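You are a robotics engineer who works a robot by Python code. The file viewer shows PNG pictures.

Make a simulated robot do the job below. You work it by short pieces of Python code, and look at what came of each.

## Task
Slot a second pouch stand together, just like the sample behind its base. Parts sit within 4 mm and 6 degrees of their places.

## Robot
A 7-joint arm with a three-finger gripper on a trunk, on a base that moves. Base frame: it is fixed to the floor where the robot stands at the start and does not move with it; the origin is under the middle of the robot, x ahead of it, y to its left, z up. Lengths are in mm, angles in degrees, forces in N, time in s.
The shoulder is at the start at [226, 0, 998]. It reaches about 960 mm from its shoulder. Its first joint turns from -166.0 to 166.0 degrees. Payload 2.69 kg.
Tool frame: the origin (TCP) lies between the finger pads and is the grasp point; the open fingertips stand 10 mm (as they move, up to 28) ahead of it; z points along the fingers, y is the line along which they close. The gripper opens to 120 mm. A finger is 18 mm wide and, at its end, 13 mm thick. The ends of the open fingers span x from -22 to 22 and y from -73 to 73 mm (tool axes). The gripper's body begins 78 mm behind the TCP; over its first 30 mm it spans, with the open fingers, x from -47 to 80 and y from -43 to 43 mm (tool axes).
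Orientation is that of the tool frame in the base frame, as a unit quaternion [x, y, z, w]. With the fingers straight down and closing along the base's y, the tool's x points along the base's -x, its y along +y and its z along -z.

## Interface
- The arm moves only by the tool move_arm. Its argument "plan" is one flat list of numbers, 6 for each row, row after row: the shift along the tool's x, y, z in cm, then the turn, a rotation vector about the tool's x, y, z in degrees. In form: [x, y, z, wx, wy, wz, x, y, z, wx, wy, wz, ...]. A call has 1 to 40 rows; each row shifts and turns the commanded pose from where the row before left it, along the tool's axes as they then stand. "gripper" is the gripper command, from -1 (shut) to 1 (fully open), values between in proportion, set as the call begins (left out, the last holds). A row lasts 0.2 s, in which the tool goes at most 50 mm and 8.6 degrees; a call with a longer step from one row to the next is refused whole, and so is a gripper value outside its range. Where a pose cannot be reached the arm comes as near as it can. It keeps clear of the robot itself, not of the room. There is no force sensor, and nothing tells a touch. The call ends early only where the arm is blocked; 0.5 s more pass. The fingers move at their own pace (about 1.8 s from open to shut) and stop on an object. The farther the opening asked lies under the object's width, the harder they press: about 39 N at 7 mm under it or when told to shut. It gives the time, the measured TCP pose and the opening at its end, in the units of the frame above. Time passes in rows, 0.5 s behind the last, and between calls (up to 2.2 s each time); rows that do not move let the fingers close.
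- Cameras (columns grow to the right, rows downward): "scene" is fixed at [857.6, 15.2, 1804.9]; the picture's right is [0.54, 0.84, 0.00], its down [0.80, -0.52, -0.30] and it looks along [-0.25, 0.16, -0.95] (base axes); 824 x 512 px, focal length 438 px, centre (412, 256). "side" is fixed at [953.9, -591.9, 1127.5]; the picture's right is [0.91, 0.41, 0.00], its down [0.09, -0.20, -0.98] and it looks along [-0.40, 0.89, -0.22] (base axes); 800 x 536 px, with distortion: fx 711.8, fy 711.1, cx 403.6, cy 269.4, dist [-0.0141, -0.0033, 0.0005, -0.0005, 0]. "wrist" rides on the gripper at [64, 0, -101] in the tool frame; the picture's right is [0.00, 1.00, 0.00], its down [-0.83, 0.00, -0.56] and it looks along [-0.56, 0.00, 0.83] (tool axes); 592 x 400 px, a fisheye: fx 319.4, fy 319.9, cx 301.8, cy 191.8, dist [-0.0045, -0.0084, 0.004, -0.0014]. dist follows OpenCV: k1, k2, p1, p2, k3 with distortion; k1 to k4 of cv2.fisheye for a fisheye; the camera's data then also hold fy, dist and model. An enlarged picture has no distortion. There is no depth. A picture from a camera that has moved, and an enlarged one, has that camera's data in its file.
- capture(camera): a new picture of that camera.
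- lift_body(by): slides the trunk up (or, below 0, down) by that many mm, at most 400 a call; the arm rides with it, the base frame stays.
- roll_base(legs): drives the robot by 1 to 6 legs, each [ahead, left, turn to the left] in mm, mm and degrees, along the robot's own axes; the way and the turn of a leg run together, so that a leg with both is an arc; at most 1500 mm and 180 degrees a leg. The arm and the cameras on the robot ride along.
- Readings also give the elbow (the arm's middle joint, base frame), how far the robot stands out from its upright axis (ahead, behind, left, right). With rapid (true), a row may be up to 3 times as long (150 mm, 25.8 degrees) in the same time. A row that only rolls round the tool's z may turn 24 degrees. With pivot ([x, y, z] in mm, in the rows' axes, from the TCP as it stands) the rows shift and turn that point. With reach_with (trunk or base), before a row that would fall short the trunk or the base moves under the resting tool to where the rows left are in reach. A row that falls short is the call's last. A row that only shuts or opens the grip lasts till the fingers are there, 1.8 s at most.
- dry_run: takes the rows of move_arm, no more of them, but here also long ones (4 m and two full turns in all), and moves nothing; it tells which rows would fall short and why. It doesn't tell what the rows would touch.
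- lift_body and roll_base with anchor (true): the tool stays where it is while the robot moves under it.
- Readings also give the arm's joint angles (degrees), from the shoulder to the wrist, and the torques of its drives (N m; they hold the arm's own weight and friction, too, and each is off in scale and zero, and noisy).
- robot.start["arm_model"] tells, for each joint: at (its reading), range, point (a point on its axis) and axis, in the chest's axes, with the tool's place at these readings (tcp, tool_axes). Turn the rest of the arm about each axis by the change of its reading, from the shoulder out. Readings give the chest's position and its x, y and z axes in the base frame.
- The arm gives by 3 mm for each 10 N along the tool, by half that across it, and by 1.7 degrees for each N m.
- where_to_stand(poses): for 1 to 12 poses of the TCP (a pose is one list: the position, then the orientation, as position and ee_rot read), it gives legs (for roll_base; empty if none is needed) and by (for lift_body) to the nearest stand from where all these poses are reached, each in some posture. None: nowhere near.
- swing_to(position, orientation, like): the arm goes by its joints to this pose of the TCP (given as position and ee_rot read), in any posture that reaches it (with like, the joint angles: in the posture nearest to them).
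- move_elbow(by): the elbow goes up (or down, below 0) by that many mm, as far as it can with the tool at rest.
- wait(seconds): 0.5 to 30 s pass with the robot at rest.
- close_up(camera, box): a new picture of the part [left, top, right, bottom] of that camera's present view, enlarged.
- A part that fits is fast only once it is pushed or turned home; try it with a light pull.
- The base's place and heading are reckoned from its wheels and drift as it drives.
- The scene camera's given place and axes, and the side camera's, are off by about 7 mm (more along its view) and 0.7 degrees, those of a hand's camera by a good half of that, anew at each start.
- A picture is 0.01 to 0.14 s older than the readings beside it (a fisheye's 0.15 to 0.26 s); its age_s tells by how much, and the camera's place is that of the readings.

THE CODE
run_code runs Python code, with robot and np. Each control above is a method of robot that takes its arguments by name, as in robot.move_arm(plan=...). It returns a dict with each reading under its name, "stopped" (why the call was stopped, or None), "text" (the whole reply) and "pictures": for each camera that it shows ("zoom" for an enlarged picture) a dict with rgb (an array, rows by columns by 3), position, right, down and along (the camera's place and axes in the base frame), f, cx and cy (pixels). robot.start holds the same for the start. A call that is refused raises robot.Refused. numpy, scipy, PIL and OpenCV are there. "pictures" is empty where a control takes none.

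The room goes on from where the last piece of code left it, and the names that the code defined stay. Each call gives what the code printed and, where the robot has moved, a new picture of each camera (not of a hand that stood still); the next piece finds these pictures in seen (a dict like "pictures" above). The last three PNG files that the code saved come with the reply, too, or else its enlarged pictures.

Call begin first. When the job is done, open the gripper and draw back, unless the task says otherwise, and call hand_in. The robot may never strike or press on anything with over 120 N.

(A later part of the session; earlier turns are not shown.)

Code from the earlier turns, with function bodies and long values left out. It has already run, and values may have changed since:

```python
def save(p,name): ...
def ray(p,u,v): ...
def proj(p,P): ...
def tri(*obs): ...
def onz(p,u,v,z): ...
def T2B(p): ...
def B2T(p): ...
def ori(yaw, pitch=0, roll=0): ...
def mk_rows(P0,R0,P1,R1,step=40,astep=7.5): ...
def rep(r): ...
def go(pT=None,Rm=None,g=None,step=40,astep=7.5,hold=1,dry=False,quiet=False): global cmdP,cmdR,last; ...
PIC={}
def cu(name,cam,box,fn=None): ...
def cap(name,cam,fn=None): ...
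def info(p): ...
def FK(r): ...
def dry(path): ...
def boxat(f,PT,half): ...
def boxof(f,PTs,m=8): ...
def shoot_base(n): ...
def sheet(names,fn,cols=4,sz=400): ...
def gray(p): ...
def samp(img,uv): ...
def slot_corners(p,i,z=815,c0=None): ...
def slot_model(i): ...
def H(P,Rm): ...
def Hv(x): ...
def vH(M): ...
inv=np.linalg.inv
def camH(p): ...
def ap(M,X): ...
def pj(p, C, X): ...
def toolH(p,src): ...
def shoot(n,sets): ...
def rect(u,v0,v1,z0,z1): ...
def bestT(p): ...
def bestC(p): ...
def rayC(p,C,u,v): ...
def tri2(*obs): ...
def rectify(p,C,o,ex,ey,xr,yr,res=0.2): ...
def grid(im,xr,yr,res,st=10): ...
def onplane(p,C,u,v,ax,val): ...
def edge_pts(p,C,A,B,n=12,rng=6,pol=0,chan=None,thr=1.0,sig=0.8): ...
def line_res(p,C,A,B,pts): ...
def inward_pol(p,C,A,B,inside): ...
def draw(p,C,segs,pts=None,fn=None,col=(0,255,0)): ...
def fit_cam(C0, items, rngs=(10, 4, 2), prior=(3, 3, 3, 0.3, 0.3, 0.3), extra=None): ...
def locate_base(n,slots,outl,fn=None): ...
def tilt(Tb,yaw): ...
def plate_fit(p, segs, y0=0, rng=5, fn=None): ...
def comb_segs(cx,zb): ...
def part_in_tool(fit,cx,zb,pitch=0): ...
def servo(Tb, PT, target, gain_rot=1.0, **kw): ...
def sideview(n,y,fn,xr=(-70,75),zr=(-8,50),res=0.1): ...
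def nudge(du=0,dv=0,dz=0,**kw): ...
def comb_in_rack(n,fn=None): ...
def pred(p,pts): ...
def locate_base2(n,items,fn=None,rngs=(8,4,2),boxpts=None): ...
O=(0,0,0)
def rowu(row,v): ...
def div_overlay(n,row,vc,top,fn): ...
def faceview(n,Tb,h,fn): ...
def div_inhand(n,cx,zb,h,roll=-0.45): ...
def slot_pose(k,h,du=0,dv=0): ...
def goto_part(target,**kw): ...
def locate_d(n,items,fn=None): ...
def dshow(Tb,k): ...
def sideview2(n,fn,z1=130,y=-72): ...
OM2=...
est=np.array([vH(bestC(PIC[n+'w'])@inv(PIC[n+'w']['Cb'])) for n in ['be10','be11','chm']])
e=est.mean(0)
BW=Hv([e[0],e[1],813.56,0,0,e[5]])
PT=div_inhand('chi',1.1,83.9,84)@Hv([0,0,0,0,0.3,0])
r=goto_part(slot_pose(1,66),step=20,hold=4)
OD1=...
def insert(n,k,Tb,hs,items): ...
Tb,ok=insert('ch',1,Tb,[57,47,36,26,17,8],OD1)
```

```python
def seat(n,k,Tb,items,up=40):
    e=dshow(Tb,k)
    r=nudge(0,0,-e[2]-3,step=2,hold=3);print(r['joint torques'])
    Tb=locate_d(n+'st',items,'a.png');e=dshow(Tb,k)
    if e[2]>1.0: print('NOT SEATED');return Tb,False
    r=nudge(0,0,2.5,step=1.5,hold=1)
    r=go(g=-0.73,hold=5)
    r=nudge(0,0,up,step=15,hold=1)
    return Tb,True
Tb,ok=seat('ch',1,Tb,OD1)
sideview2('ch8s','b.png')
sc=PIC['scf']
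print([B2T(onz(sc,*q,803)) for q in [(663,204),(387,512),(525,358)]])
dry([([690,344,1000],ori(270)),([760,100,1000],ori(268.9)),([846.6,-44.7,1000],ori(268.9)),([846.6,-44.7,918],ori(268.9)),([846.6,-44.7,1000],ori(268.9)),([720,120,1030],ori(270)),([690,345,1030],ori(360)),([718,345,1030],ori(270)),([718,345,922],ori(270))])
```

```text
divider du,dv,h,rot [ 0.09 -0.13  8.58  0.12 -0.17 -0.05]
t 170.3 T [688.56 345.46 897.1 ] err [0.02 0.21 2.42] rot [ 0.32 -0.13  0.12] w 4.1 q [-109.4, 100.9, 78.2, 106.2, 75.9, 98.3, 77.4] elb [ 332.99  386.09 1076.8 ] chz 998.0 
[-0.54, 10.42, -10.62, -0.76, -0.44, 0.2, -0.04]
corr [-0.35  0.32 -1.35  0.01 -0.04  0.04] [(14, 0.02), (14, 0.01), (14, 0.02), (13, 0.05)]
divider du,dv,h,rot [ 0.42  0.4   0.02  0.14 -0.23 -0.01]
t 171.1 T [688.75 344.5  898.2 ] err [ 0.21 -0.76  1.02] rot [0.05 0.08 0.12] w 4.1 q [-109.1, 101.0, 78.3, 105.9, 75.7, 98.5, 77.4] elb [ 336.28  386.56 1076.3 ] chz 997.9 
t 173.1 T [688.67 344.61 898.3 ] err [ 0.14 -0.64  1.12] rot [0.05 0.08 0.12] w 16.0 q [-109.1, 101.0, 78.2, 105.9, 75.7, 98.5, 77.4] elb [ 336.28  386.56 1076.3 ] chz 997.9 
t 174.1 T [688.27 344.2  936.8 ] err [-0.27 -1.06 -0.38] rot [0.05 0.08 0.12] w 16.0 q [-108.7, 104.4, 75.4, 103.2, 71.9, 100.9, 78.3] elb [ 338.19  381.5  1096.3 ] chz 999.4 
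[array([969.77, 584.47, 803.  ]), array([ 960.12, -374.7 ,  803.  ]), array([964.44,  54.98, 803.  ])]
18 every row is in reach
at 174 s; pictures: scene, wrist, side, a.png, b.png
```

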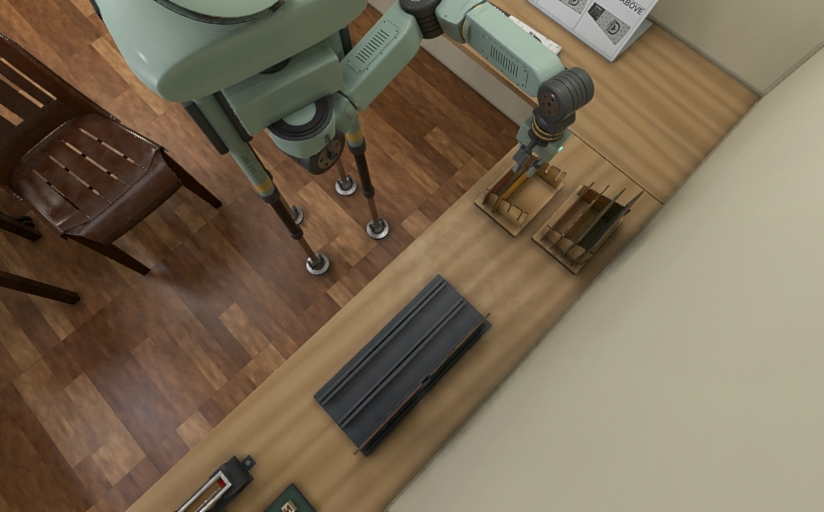

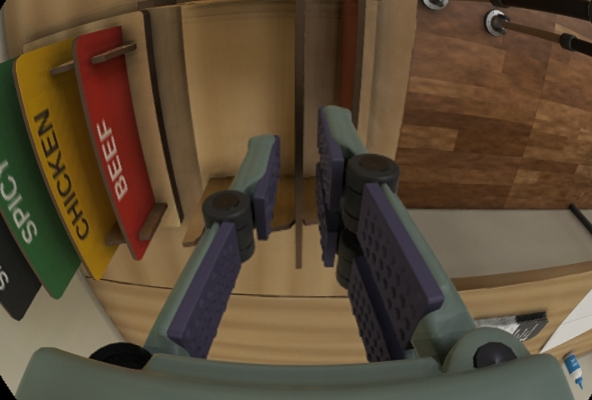

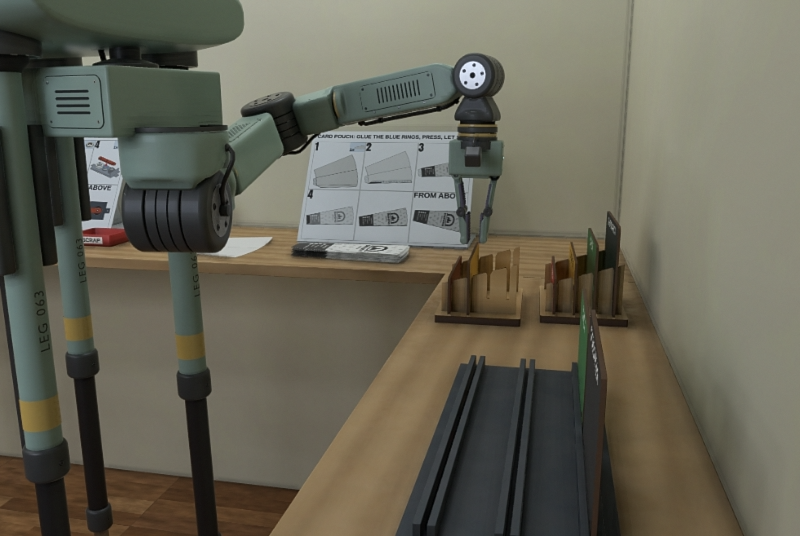

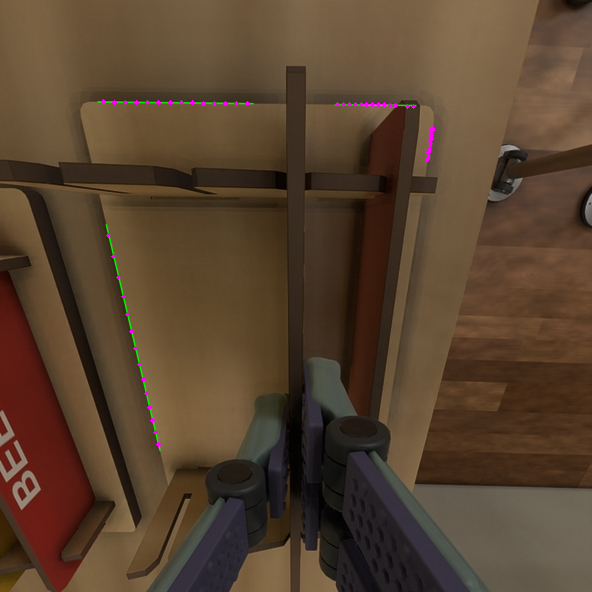

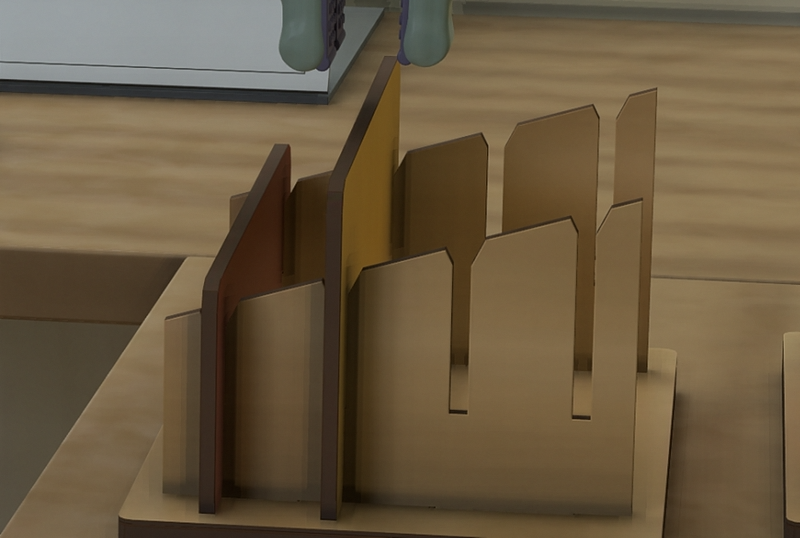

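```python
r=go([690,344,1000],g=-0.5,hold=1)
r=go([760,100,1000],ori(268.9))
r=go([rowu(2,-44.7),-44.7,1000])
r=go([rowu(2,-44.7),-44.7,966],hold=4,step=25)
p=div_overlay('sp1',2,-44.7,920.6,'a.png')
```

```text
t 175.0 T [ 688.28  344.7  1000.6 ] err [-1.72  0.7   0.6 ] rot [0.05 0.08 0.12] w 30.0 q [-107.3, 108.9, 70.7, 97.5, 67.4, 106.0, 79.8] elb [ 348.13  369.46 1128.4 ] chz 999.4 
t 176.8 T [ 756.56  100.79 1001.5 ] err [-3.44  0.79  1.5 ] rot [-0.11 -0.5   0.04] w 30.0 q [-81.2, 111.7, 68.6, 106.9, 62.6, 103.0, 45.4] elb [ 492.11  324.93 1140.9 ] chz 996.5 
t 178.4 T [ 845.63  -42.41 1000.7 ] err [-0.97  2.29  0.7 ] rot [-0.14 -0.18 -0.12] w 30.0 q [-53.4, 115.1, 79.1, 88.2, 64.8, 100.8, 38.6] elb [ 606.91  215.4  1153.8 ] chz 996.6 
t 179.6 T [848.62 -43.72 965.9 ] err [ 2.01  0.98 -0.1 ] rot [ 0.02 -0.16  0.04] w 30.0 q [-54.0, 112.6, 81.1, 91.5, 67.0, 97.7, 37.3] elb [ 612.7  223.6 1139.6] chz 996.5 
tool [847.59 -44.05 966.16]
at 180 s; pictures: scene, wrist, side, a.png
```

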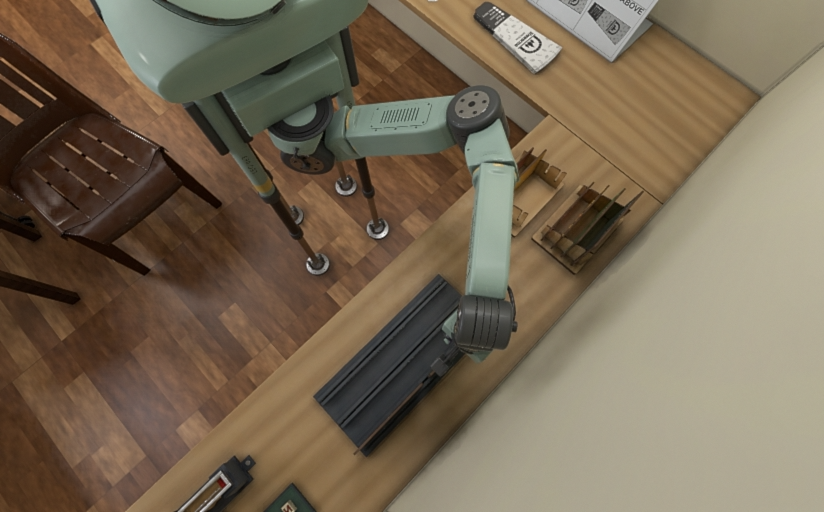

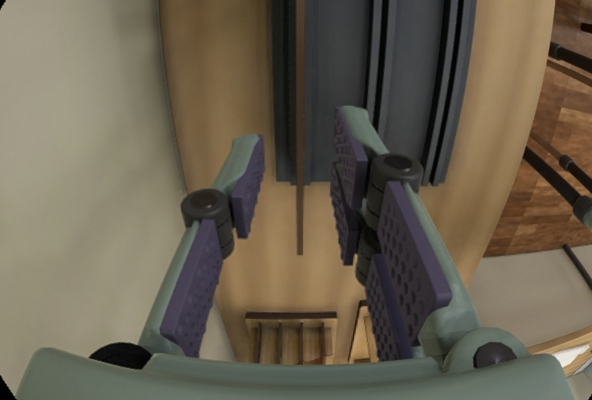

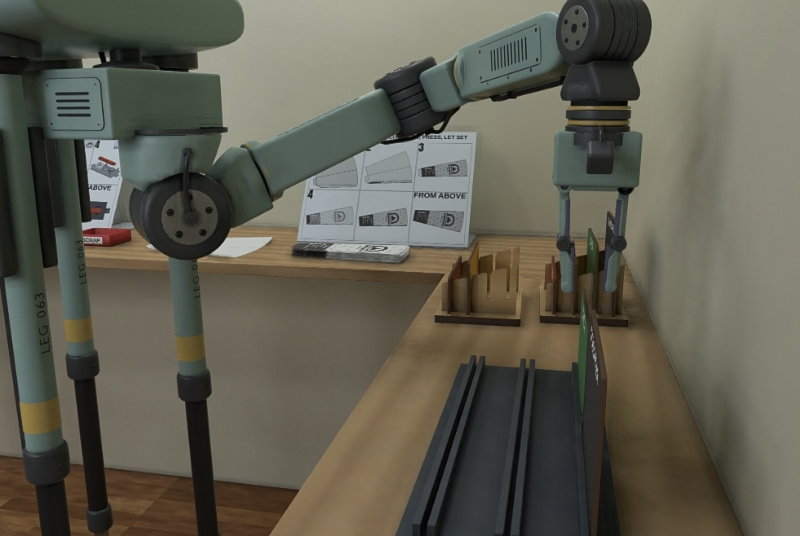

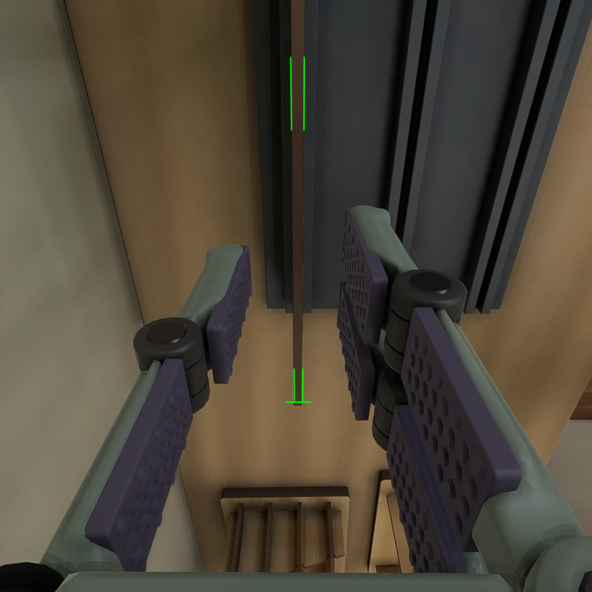

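```python
r=go([rowu(2,-44.7)-0.2,-44.7,917.5],hold=4,step=25)
p=div_overlay('sp2',2,-44.7,920.6,'a.png')
r=go(g=-1,hold=6)
assert 3<r['width']<5
r=nudge(0,0,25,step=8,hold=1)
r=go([rowu(2,-44.7),-44.7,985],step=25,hold=1)
r=go([730,90,1000],ori(270))
r=go([720,120,1000],ori(360.2),hold=4)
f=cap('spmf','wrist')
Tb=inv(BW)@bestT(f)
p,Ct=faceview('spms',Tb,110,'b.png')
```

```text
t 180.9 T [847.06 -43.77 917.3 ] err [ 0.66  0.93 -0.2 ] rot [ 0.02 -0.16  0.04] w 30.0 q [-54.8, 109.2, 84.2, 95.6, 70.3, 93.7, 35.8] elb [ 616.63  231.73 1117.1 ] chz 996.5 
tool [846.62 -43.84 917.6 ]
t 183.3 T [847.06 -43.77 917.2 ] err [ 0.66  0.93 -0.3 ] rot [ 0.02 -0.16 -0.12] w 3.9 q [-54.8, 109.2, 84.2, 95.6, 70.3, 93.7, 35.7] elb [ 616.63  231.73 1117.1 ] chz 996.5 
t 184.6 T [845.18 -45.28 945.2 ] err [-1.23 -0.58  2.7 ] rot [ 0.02 -0.16  0.04] w 3.9 q [-54.4, 111.1, 82.3, 93.7, 68.4, 95.9, 36.4] elb [ 613.03  226.81 1130.3 ] chz 996.5 
t 185.5 T [848.46 -44.4  985.6 ] err [1.85 0.3  0.6 ] rot [ 0.02 -0.16  0.04] w 3.9 q [-53.5, 113.9, 79.7, 89.5, 65.9, 99.7, 38.0] elb [ 612.16  217.67 1147.2 ] chz 996.5 
t 187.1 T [ 729.66   91.82 1002.8 ] err [-0.34  1.82  2.8 ] rot [0.   0.   0.09] w 3.9 q [-83.8, 111.3, 65.9, 112.0, 60.7, 102.4, 41.1] elb [ 477.15  331.26 1144.4 ] chz 998.6 
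t 190.5 T [ 720.99  120.5  1000.3 ] err [0.99 0.5  0.3 ] rot [-0.01  0.11 -0.01] w 3.9 q [-88.8, 111.7, 65.9, 112.6, 60.1, 101.9, -44.7] elb [ 449.7   342.62 1143.4 ] chz 997.2
at 191 s; pictures: scene, wrist, side, a.png, b.png
```

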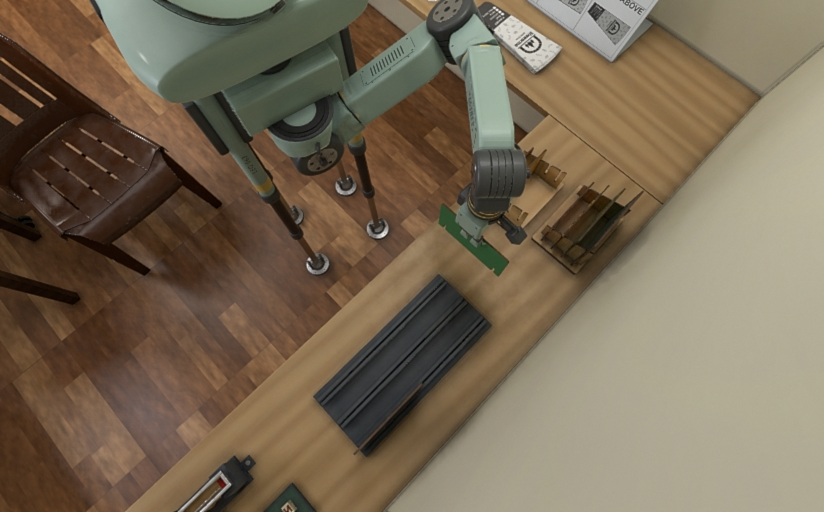

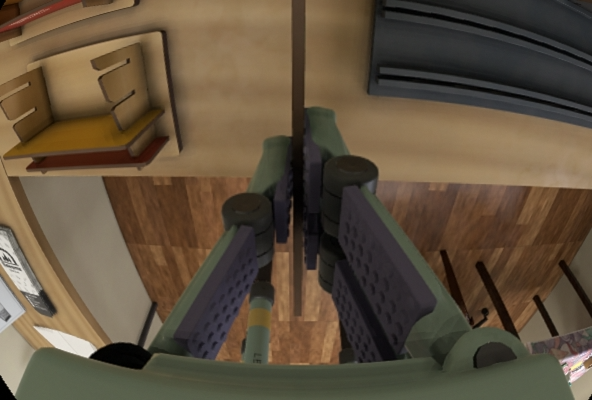

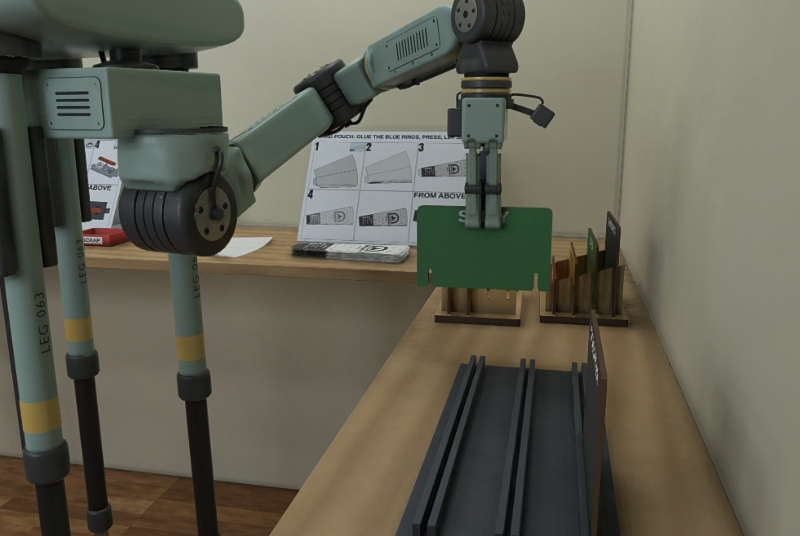

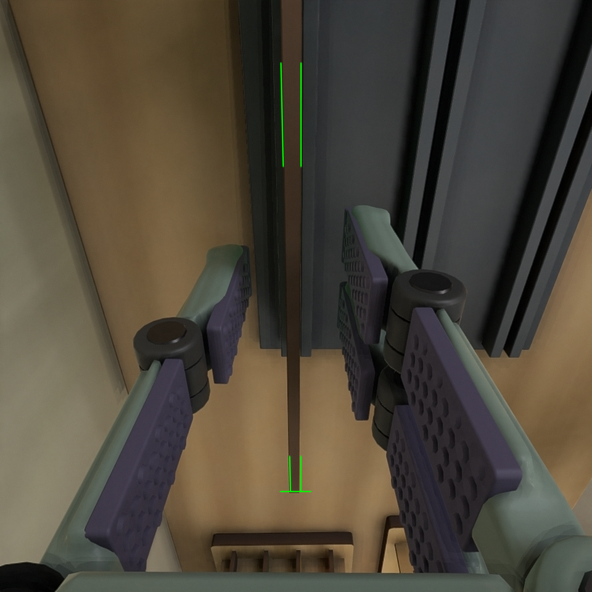

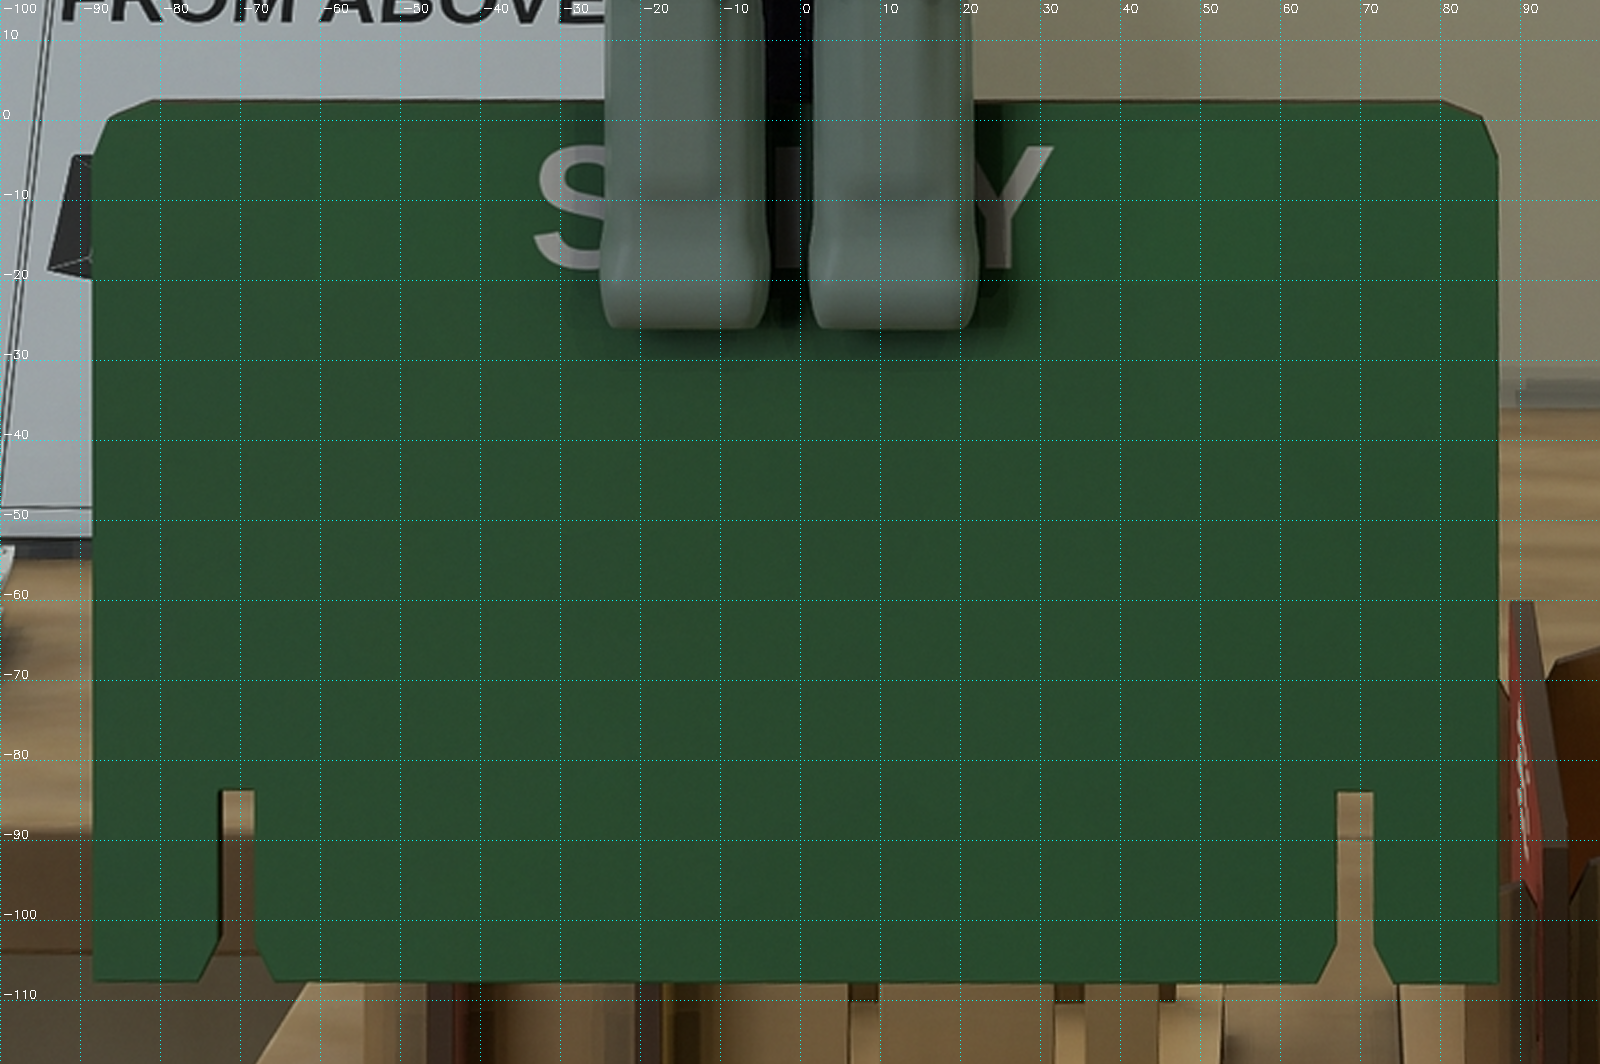

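```python
est=np.array([vH(bestC(PIC[n+'w'])@inv(PIC[n+'w']['Cb'])) for n in ['chx3','chx4','chx5','chst']]);print(est)
e=est.mean(0);BW=Hv([e[0],e[1],813.56,0,0,e[5]]);print(vH(BW))
r=go([720,120,1030],ori(270))
r=go([718.5,344,1030],hold=3)
PT=div_inhand('spi',0.5,107.6,110)@Hv([0,0,0,0,0.1,0])
r=goto_part(slot_pose(2,76),step=15,hold=4)
OD2=[((69.5,-90,0),(69.5,-80,0),O),((69.5,-58,0),(69.5,45,0),O),((35,-95.95,0),(62,-95.95,0),O),((-55,-95.95,0),(5,-95.95,0),O),((-62.4,-90,0),(-62.4,-80,0),O)]
Tb=locate_d('sp6',OD2,'a.png');dshow(Tb,2)
sideview2('sp6s','b.png')
```

```text
[[699.38 344.01 813.77   0.01   0.01   0.21]
 [699.5  343.68 814.18  -0.     0.     0.2 ]
 [699.5  344.01 813.96   0.01   0.01   0.23]
 [699.43 344.12 812.26   0.01   0.01   0.23]]
[699.45 343.96 813.56   0.     0.     0.22]
t 193.6 T [ 718.65  119.71 1030.2 ] err [-1.35 -0.29  0.2 ] rot [-0.18  0.14 -0.24] w 3.9 q [-86.4, 110.2, 61.5, 109.3, 59.9, 108.0, 44.1] elb [ 463.43  345.2  1137.7 ] chz 998.2 
t 195.7 T [ 716.96  344.45 1030.6 ] err [-1.54  0.45  0.6 ] rot [-0.18  0.14 -0.24] w 3.9 q [-100.9, 109.2, 68.3, 89.9, 69.3, 110.6, 80.4] elb [ 384.79  365.1  1130.8 ] chz 998.2 
[[ 55.    -2.4   -1.18   2.87   0.85   4.05]
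 [ 42.    -2.4   -1.28   2.79   0.75   4.07]
 [-60.5   -2.4   -2.07   1.91  -0.08   3.98]
 [-72.    -2.4   -2.14   1.83  -0.15   3.97]]
plane 0.39360124914010136 [ 0.46 -0.45]
t 197.1 T [716.91 344.66 998.8 ] err [-1.64 -0.05  1.64] rot [0.18 0.12 0.03] w 3.9 q [-103.0, 109.6, 72.9, 93.5, 68.4, 104.9, 80.1] elb [ 369.93  366.07 1128.9 ] chz 998.5 
corr [ 0.25 -0.09  0.31  0.01  0.01 -0.01] [(14, 0.03), (14, 0.02), (14, 0.02), (13, 0.03), (14, 0.04)]
divider du,dv,h,rot [-0.15 -0.34 76.69 -0.13 -0.26 -0.  ]
at 197 s; pictures: scene, wrist, side, a.png, b.png
```

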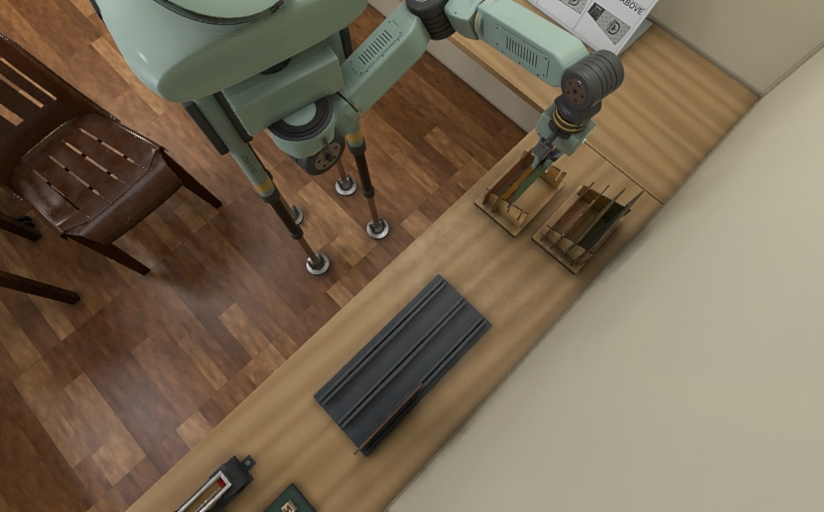

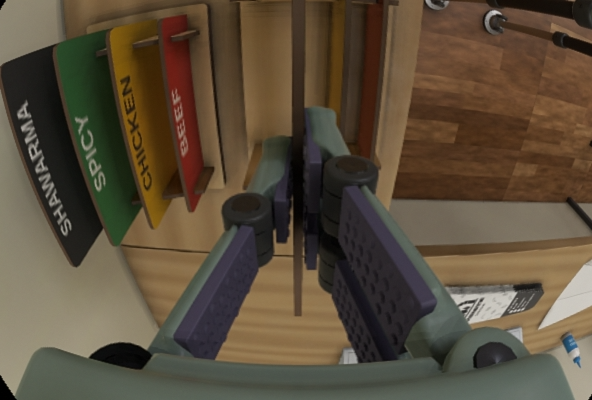

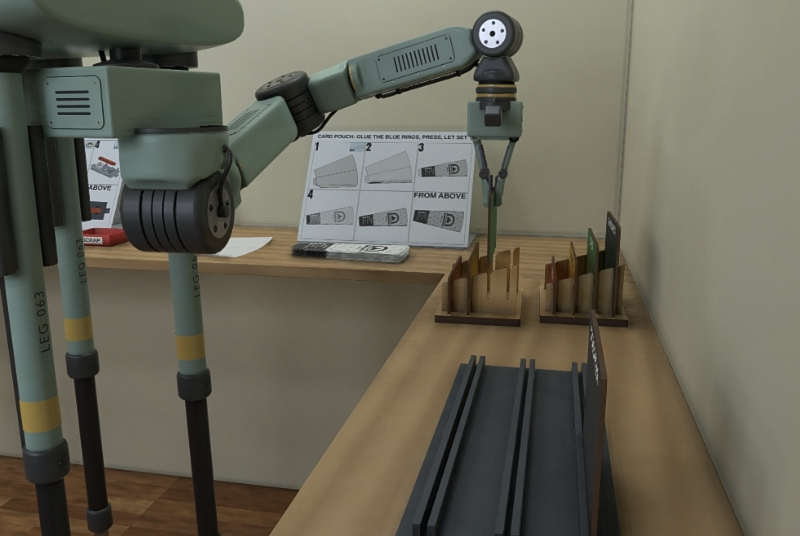

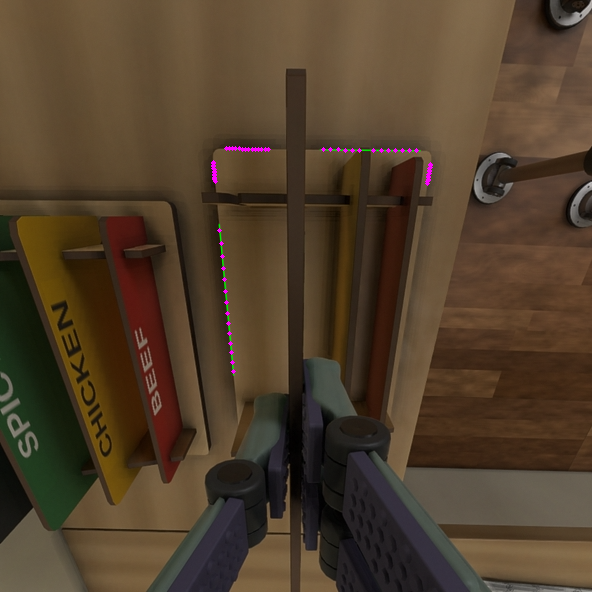

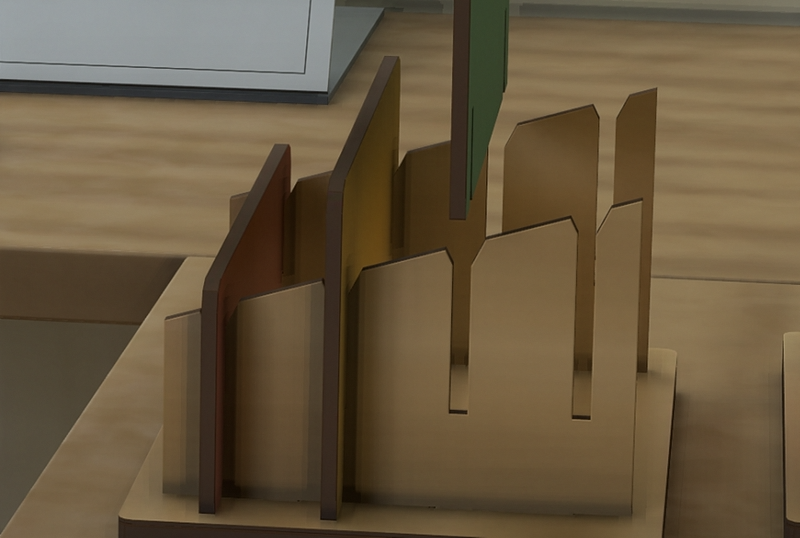

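```python
Tb,ok=insert('sp',2,Tb,[66,56,45,35,26,17,8],OD2)
sideview2('sp7s','b.png')
```

```text
move [  0.59  -0.02 -10.69] [0.04 0.08 0.  ]
t 198.6 T [719.11 343.54 985.6 ] err [-0.03 -1.15 -0.87] rot [0.26 0.16 0.03] w 3.9 q [-103.1, 108.7, 73.7, 94.4, 69.2, 104.0, 79.8] elb [ 372.2   370.57 1123.  ] chz 998.5 
corr [ 0.1   0.08  0.63 -0.   -0.01  0.02] [(14, 0.03), (14, 0.01), (14, 0.08), (14, 0.03), (14, 0.09)]
divider du,dv,h,rot [ 1.24 -0.04 64.78 -0.14 -0.25 -0.01]
  torq [-0.75, 12.7, -12.8, -3.43, -0.11, -0.03, 0.04]
move [-0.35 -0.23 -8.77] [0.04 0.07 0.  ]
t 199.9 T [717.78 344.87 978.7 ] err [-1.01  0.42  1.01] rot [0.33 0.2  0.03] w 3.9 q [-103.3, 108.1, 74.3, 95.3, 69.8, 103.4, 79.5] elb [ 367.51  368.06 1116.1 ] chz 998.5 
corr [-0.37 -0.49  0.53  0.01 -0.02  0.01] [(14, 0.02), (14, 0.01), (14, 0.02), (14, 0.04), (14, 0.05)]
divider du,dv,h,rot [ 0.95 -0.22 56.31 -0.08 -0.18 -0.01]
  torq [-0.11, 12.51, -12.3, -2.78, -0.08, -0.09, 0.03]
move [ -0.27  -0.02 -11.31] [0.03 0.05 0.  ]
t 201.4 T [718.17 344.78 968.1 ] err [-0.35  0.34  1.72] rot [-0.1   0.17  0.04] w 3.9 q [-103.3, 107.4, 75.2, 96.0, 70.4, 102.9, 79.3] elb [ 371.44  370.85 1115.5 ] chz 998.5 
corr [-0.61 -0.59  0.68  0.03 -0.02 -0.02] [(14, 0.04), (14, 0.02), (14, 0.04), (13, 0.04), (14, 0.11)]
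divider du,dv,h,rot [ 0.22 -0.26 45.14 -0.09  0.27  0.01]
  torq [-0.09, 12.89, -13.21, -3.37, -0.1, -0.04, 0.05]
move [ -0.65  -0.01 -10.14] [ 0.03 -0.08 -0.  ]
t 202.7 T [718.44 344.62 956.2 ] err [ 0.58  0.19 -0.05] rot [-0.18  0.19  0.03] w 3.9 q [-103.6, 106.6, 75.9, 97.1, 71.2, 102.0, 78.9] elb [ 368.33  379.16 1109.4 ] chz 998.5 
corr [-0.34 -0.21 -0.28  0.04 -0.03  0.  ] [(14, 0.03), (14, 0.03), (14, 0.02), (12, 0.04), (0, None)]
divider du,dv,h,rot [-0.21 -0.56 35.25 -0.06  0.25  0.  ]
  torq [-0.42, 12.04, -13.22, -2.5, -0.13, 0.0, 0.03]
move [-0.33  0.24 -9.25] [ 0.02 -0.07 -0.  ]
t 204.0 T [717.8  344.97 947.1 ] err [0.27 0.3  0.1 ] rot [-0.25  0.21  0.03] w 3.9 q [-103.9, 105.8, 76.5, 97.9, 71.8, 101.3, 78.8] elb [ 367.17  377.68 1106.1 ] chz 998.5 
corr [-0.64 -0.81  0.9   0.03 -0.03 -0.01] [(14, 0.04), (14, 0.02), (14, 0.06), (12, 0.04), (4, 0.05)]
divider du,dv,h,rot [-0.53 -0.27 24.63 -0.14  0.24 -0.01]
  torq [-0.32, 12.61, -13.01, -3.54, -0.16, 0.14, 0.01]
move [-0.1  -0.09 -7.63] [ 0.04 -0.07  0.  ]
t 205.3 T [718.68 344.77 940.7 ] err [1.24 0.18 1.33] rot [-0.32  0.25  0.04] w 3.9 q [-104.0, 105.3, 77.0, 98.4, 72.4, 100.7, 78.6] elb [ 367.8   376.41 1098.6 ] chz 998.5 
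corr [ 0.25  0.14  0.21  0.02 -0.03  0.02] [(14, 0.04), (14, 0.02), (14, 0.02), (11, 0.03), (0, None)]
divider du,dv,h,rot [-0.91  0.37 18.73 -0.1   0.21 -0.  ]
  torq [-0.46, 12.4, -13.13, -2.93, -0.1, 0.0, 0.01]
move [  0.2   -0.42 -10.73] [ 0.03 -0.06  0.  ]
t 206.8 T [718.13 345.51 927.6 ] err [ 0.49  1.34 -1.04] rot [ 0.06 -0.07  0.04] w 3.9 q [-104.2, 104.6, 77.7, 99.6, 73.5, 99.6, 78.2] elb [ 367.01  378.34 1095.3 ] chz 998.5 
corr [-0.07 -0.02 -0.04  0.03  0.01 -0.06] [(14, 0.03), (14, 0.02), (14, 0.05), (12, 0.03), (0, None)]
divider du,dv,h,rot [ 0.44  0.39  7.51  0.28 -0.19  0.  ]
  torq [-0.29, 12.27, -13.7, -2.96, -0.09, 0.0, 0.03]
at 207 s; pictures: scene, wrist, side, a.png, b.png
```

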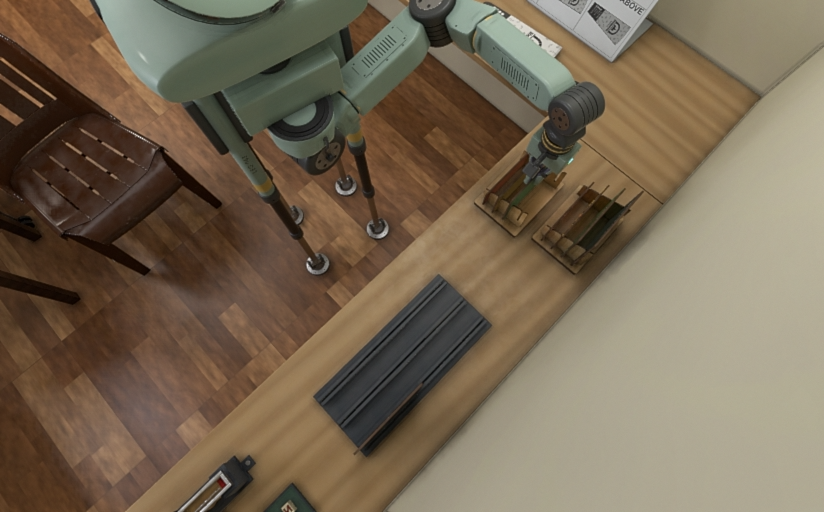

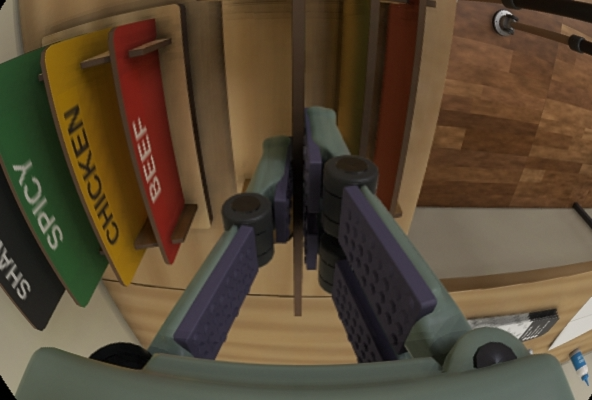

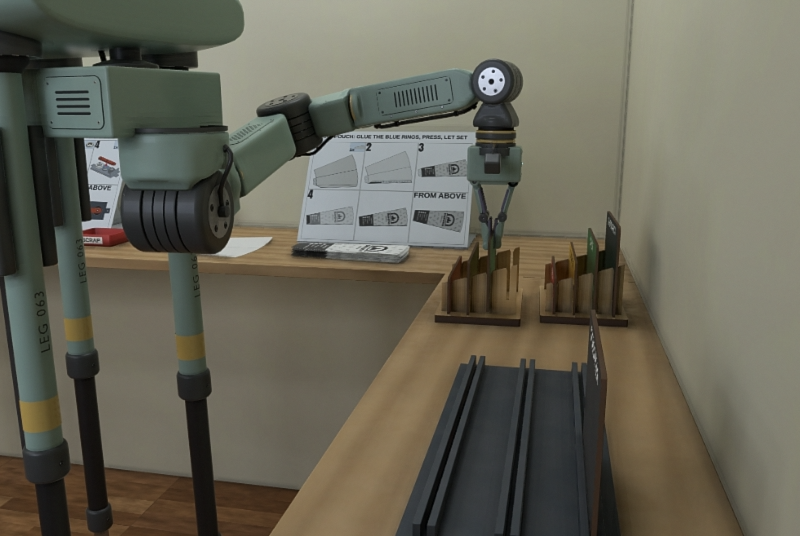

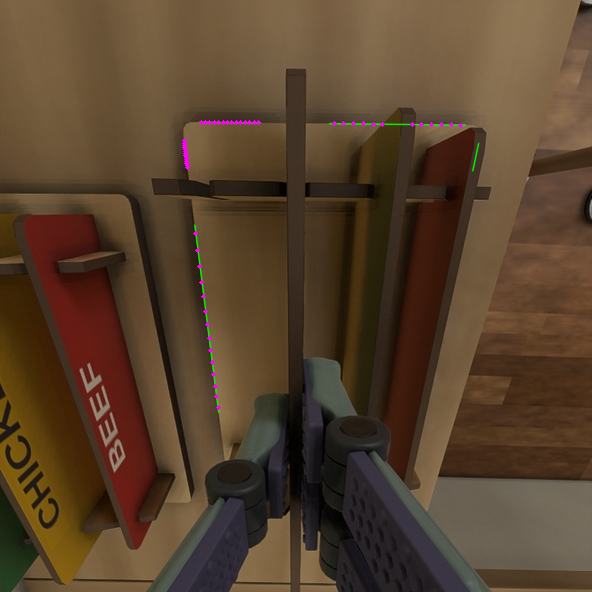

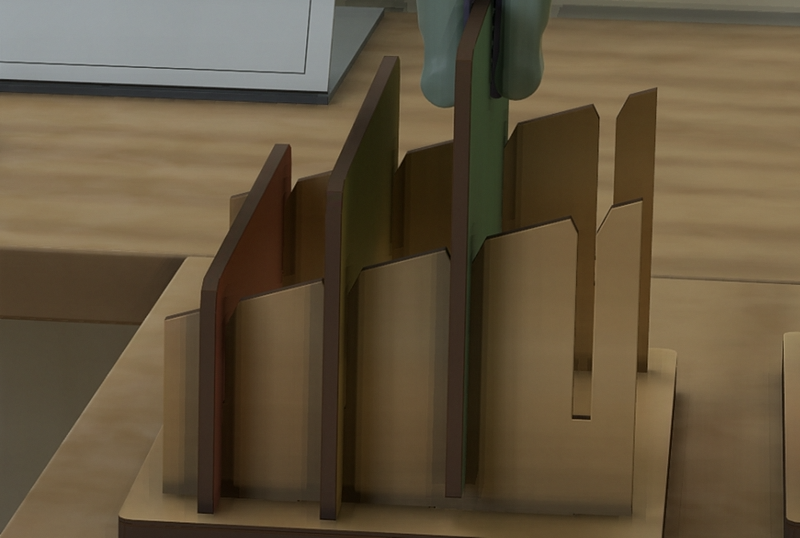

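```python
Tb,ok=seat('sp',2,Tb,OD2[:4])
sideview2('sp8s','b.png')
u4=rowu(2,-240.2)
for zz in (1050,1065,1080):
    dry([([718,344,1010],ori(270)),([760,100,1010],ori(268.9)),([u4,-240.2,1010],ori(268.9)),([u4,-240.2,948],ori(268.9)),([u4,-240.2,1000],ori(268.9)),([740,100,1020],ori(270)),([730,120,1020],ori(360)),([748,120,zz],ori(270)),([748,345,zz],ori(270)),([748,345,950],ori(270))])
```

```text
divider du,dv,h,rot [ 0.44  0.39  7.51  0.28 -0.19  0.  ]
t 208.7 T [717.08 344.52 921.3 ] err [-0.55  0.35  3.17] rot [0.13 0.02 0.04] w 3.9 q [-104.5, 103.9, 78.2, 100.3, 74.0, 99.0, 78.0] elb [ 364.54  376.96 1091.7 ] chz 998.6 
[-0.33, 10.86, -10.0, -1.8, -0.16, -0.05, 0.1]
corr [-0.19  0.04 -0.02  0.01  0.01 -0.04] [(14, 0.04), (14, 0.03), (14, 0.03), (11, 0.05)]
divider du,dv,h,rot [-0.12 -0.15 -0.95  0.15 -0.23  0.  ]
t 209.4 T [717.18 344.5  921.3 ] err [-0.46  0.33  0.67] rot [0.04 0.09 0.04] w 3.9 q [-104.5, 104.0, 78.2, 100.2, 74.0, 99.1, 78.0] elb [ 364.54  376.96 1091.7 ] chz 998.4 
t 211.0 T [717.18 344.5  921.3 ] err [-0.46  0.33  0.67] rot [0.04 0.09 0.04] w 15.8 q [-104.5, 104.0, 78.2, 100.2, 74.0, 99.1, 78.0] elb [ 365.83  383.43 1092.8 ] chz 998.5 
t 212.0 T [716.73 345.22 963.2 ] err [-0.91  1.05  2.57] rot [0.13 0.02 0.04] w 15.8 q [-103.9, 106.8, 75.1, 97.1, 71.1, 102.3, 79.0] elb [ 368.36  376.59 1112.1 ] chz 998.5 
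22 every row is in reach
22 every row is in reach
22 would fall short: row 21 (row 21: the arm would meet the robot's body; short by 68.0 mm and 0.0 degrees; another posture of the arm reaches the last pose; with reach_with the robot looks for a place from which the rows are in reach)
at 212 s; pictures: scene, wrist, side, a.png, b.png
```

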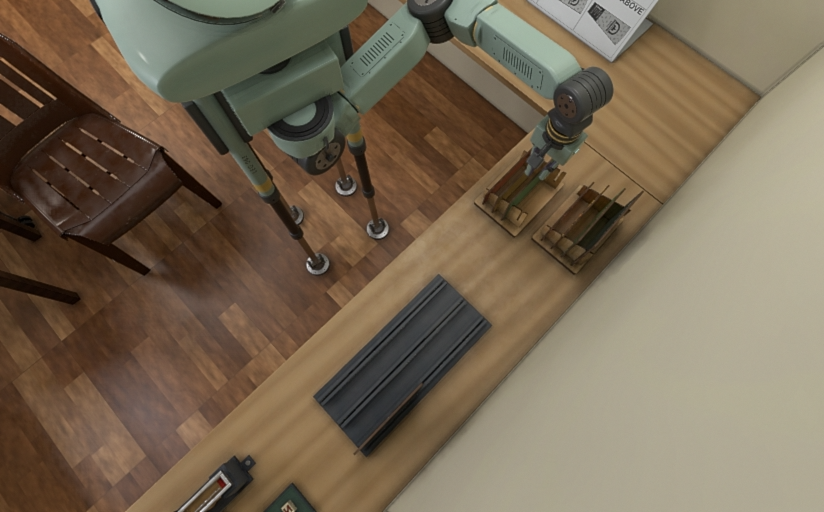

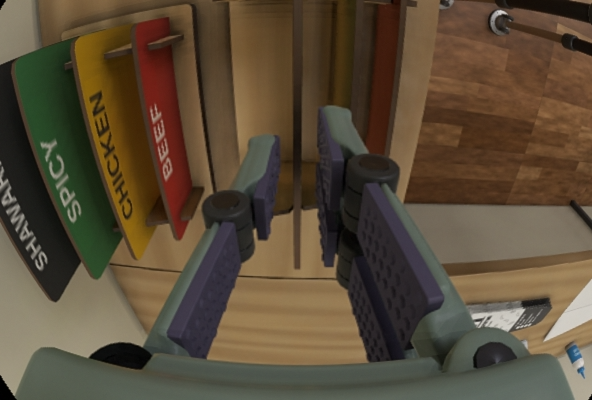

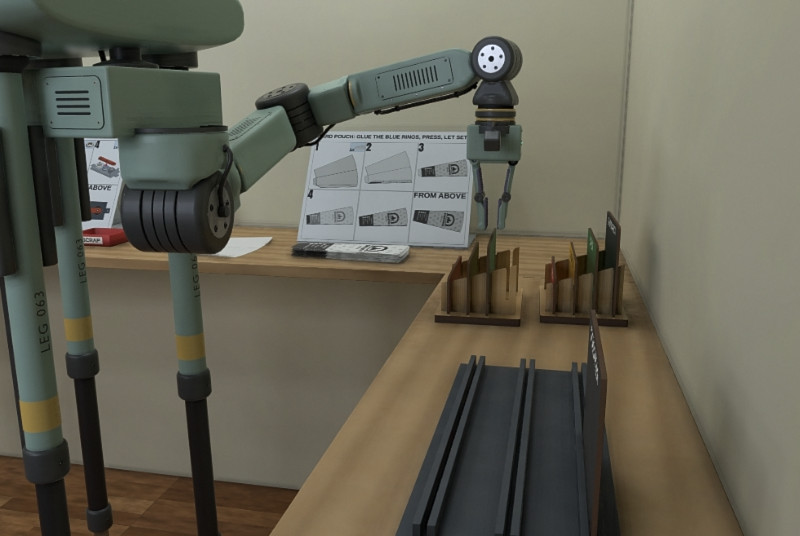

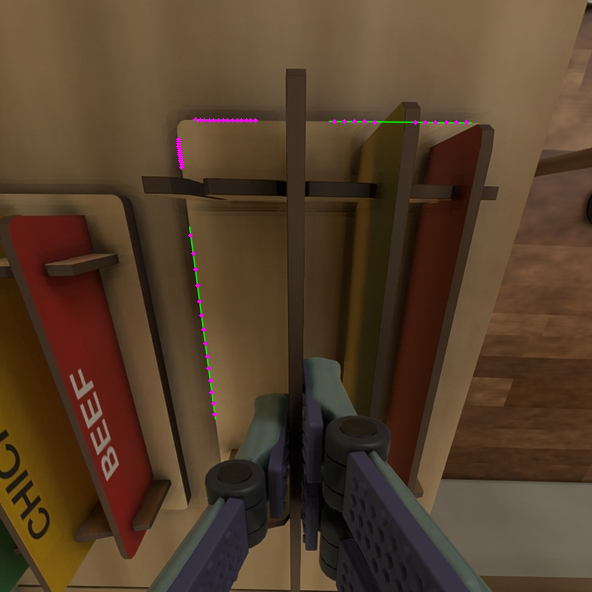

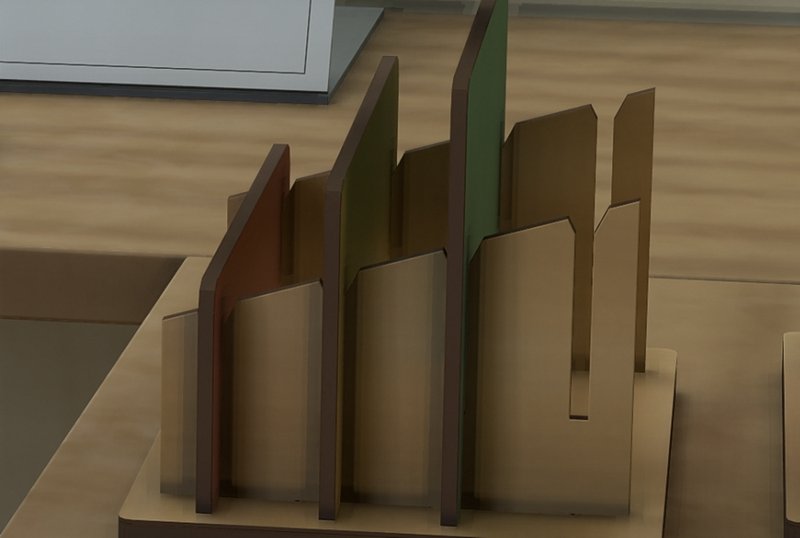

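```python
r=go([718,344,1010],g=-0.5,hold=1)
r=go([760,100,1020],ori(268.9))
r=go([u4,-240.2,1020])
r=go([u4,-240.2,996],hold=4,step=25)
p=div_overlay('sh1',2,-240.2,950.3,'a.png')
```

```text
t 212.8 T [ 717.72  343.76 1009.5 ] err [-0.28 -0.24 -0.5 ] rot [0.21 0.11 0.04] w 29.8 q [-102.5, 110.3, 72.0, 92.4, 68.1, 106.2, 80.2] elb [ 375.58  366.1  1131.7 ] chz 998.5 
t 214.8 T [ 758.63   97.75 1019.9 ] err [-1.37 -2.25 -0.1 ] rot [-0.07 -0.09 -0.28] w 29.8 q [-80.7, 113.1, 67.6, 104.7, 61.2, 103.9, 45.8] elb [ 492.94  323.2  1152.9 ] chz 999.1 
t 217.2 T [ 843.07 -239.79 1018.9 ] err [ 0.22  0.41 -1.1 ] rot [-0.07 -0.09 -0.28] w 29.8 q [-23.7, 117.0, 85.2, 70.8, 65.6, 102.6, 27.1] elb [ 659.37   57.65 1164.6 ] chz 997.1 
t 218.2 T [ 842.6  -240.92  998.8 ] err [-0.25 -0.72  2.8 ] rot [ 0.    0.   -0.28] w 29.8 q [-24.8, 115.4, 85.9, 73.9, 66.4, 100.4, 25.9] elb [ 666.44   64.74 1155.5 ] chz 997.1 
tool [ 841.94 -240.75  997.48]
at 218 s; pictures: scene, wrist, side, a.png
```

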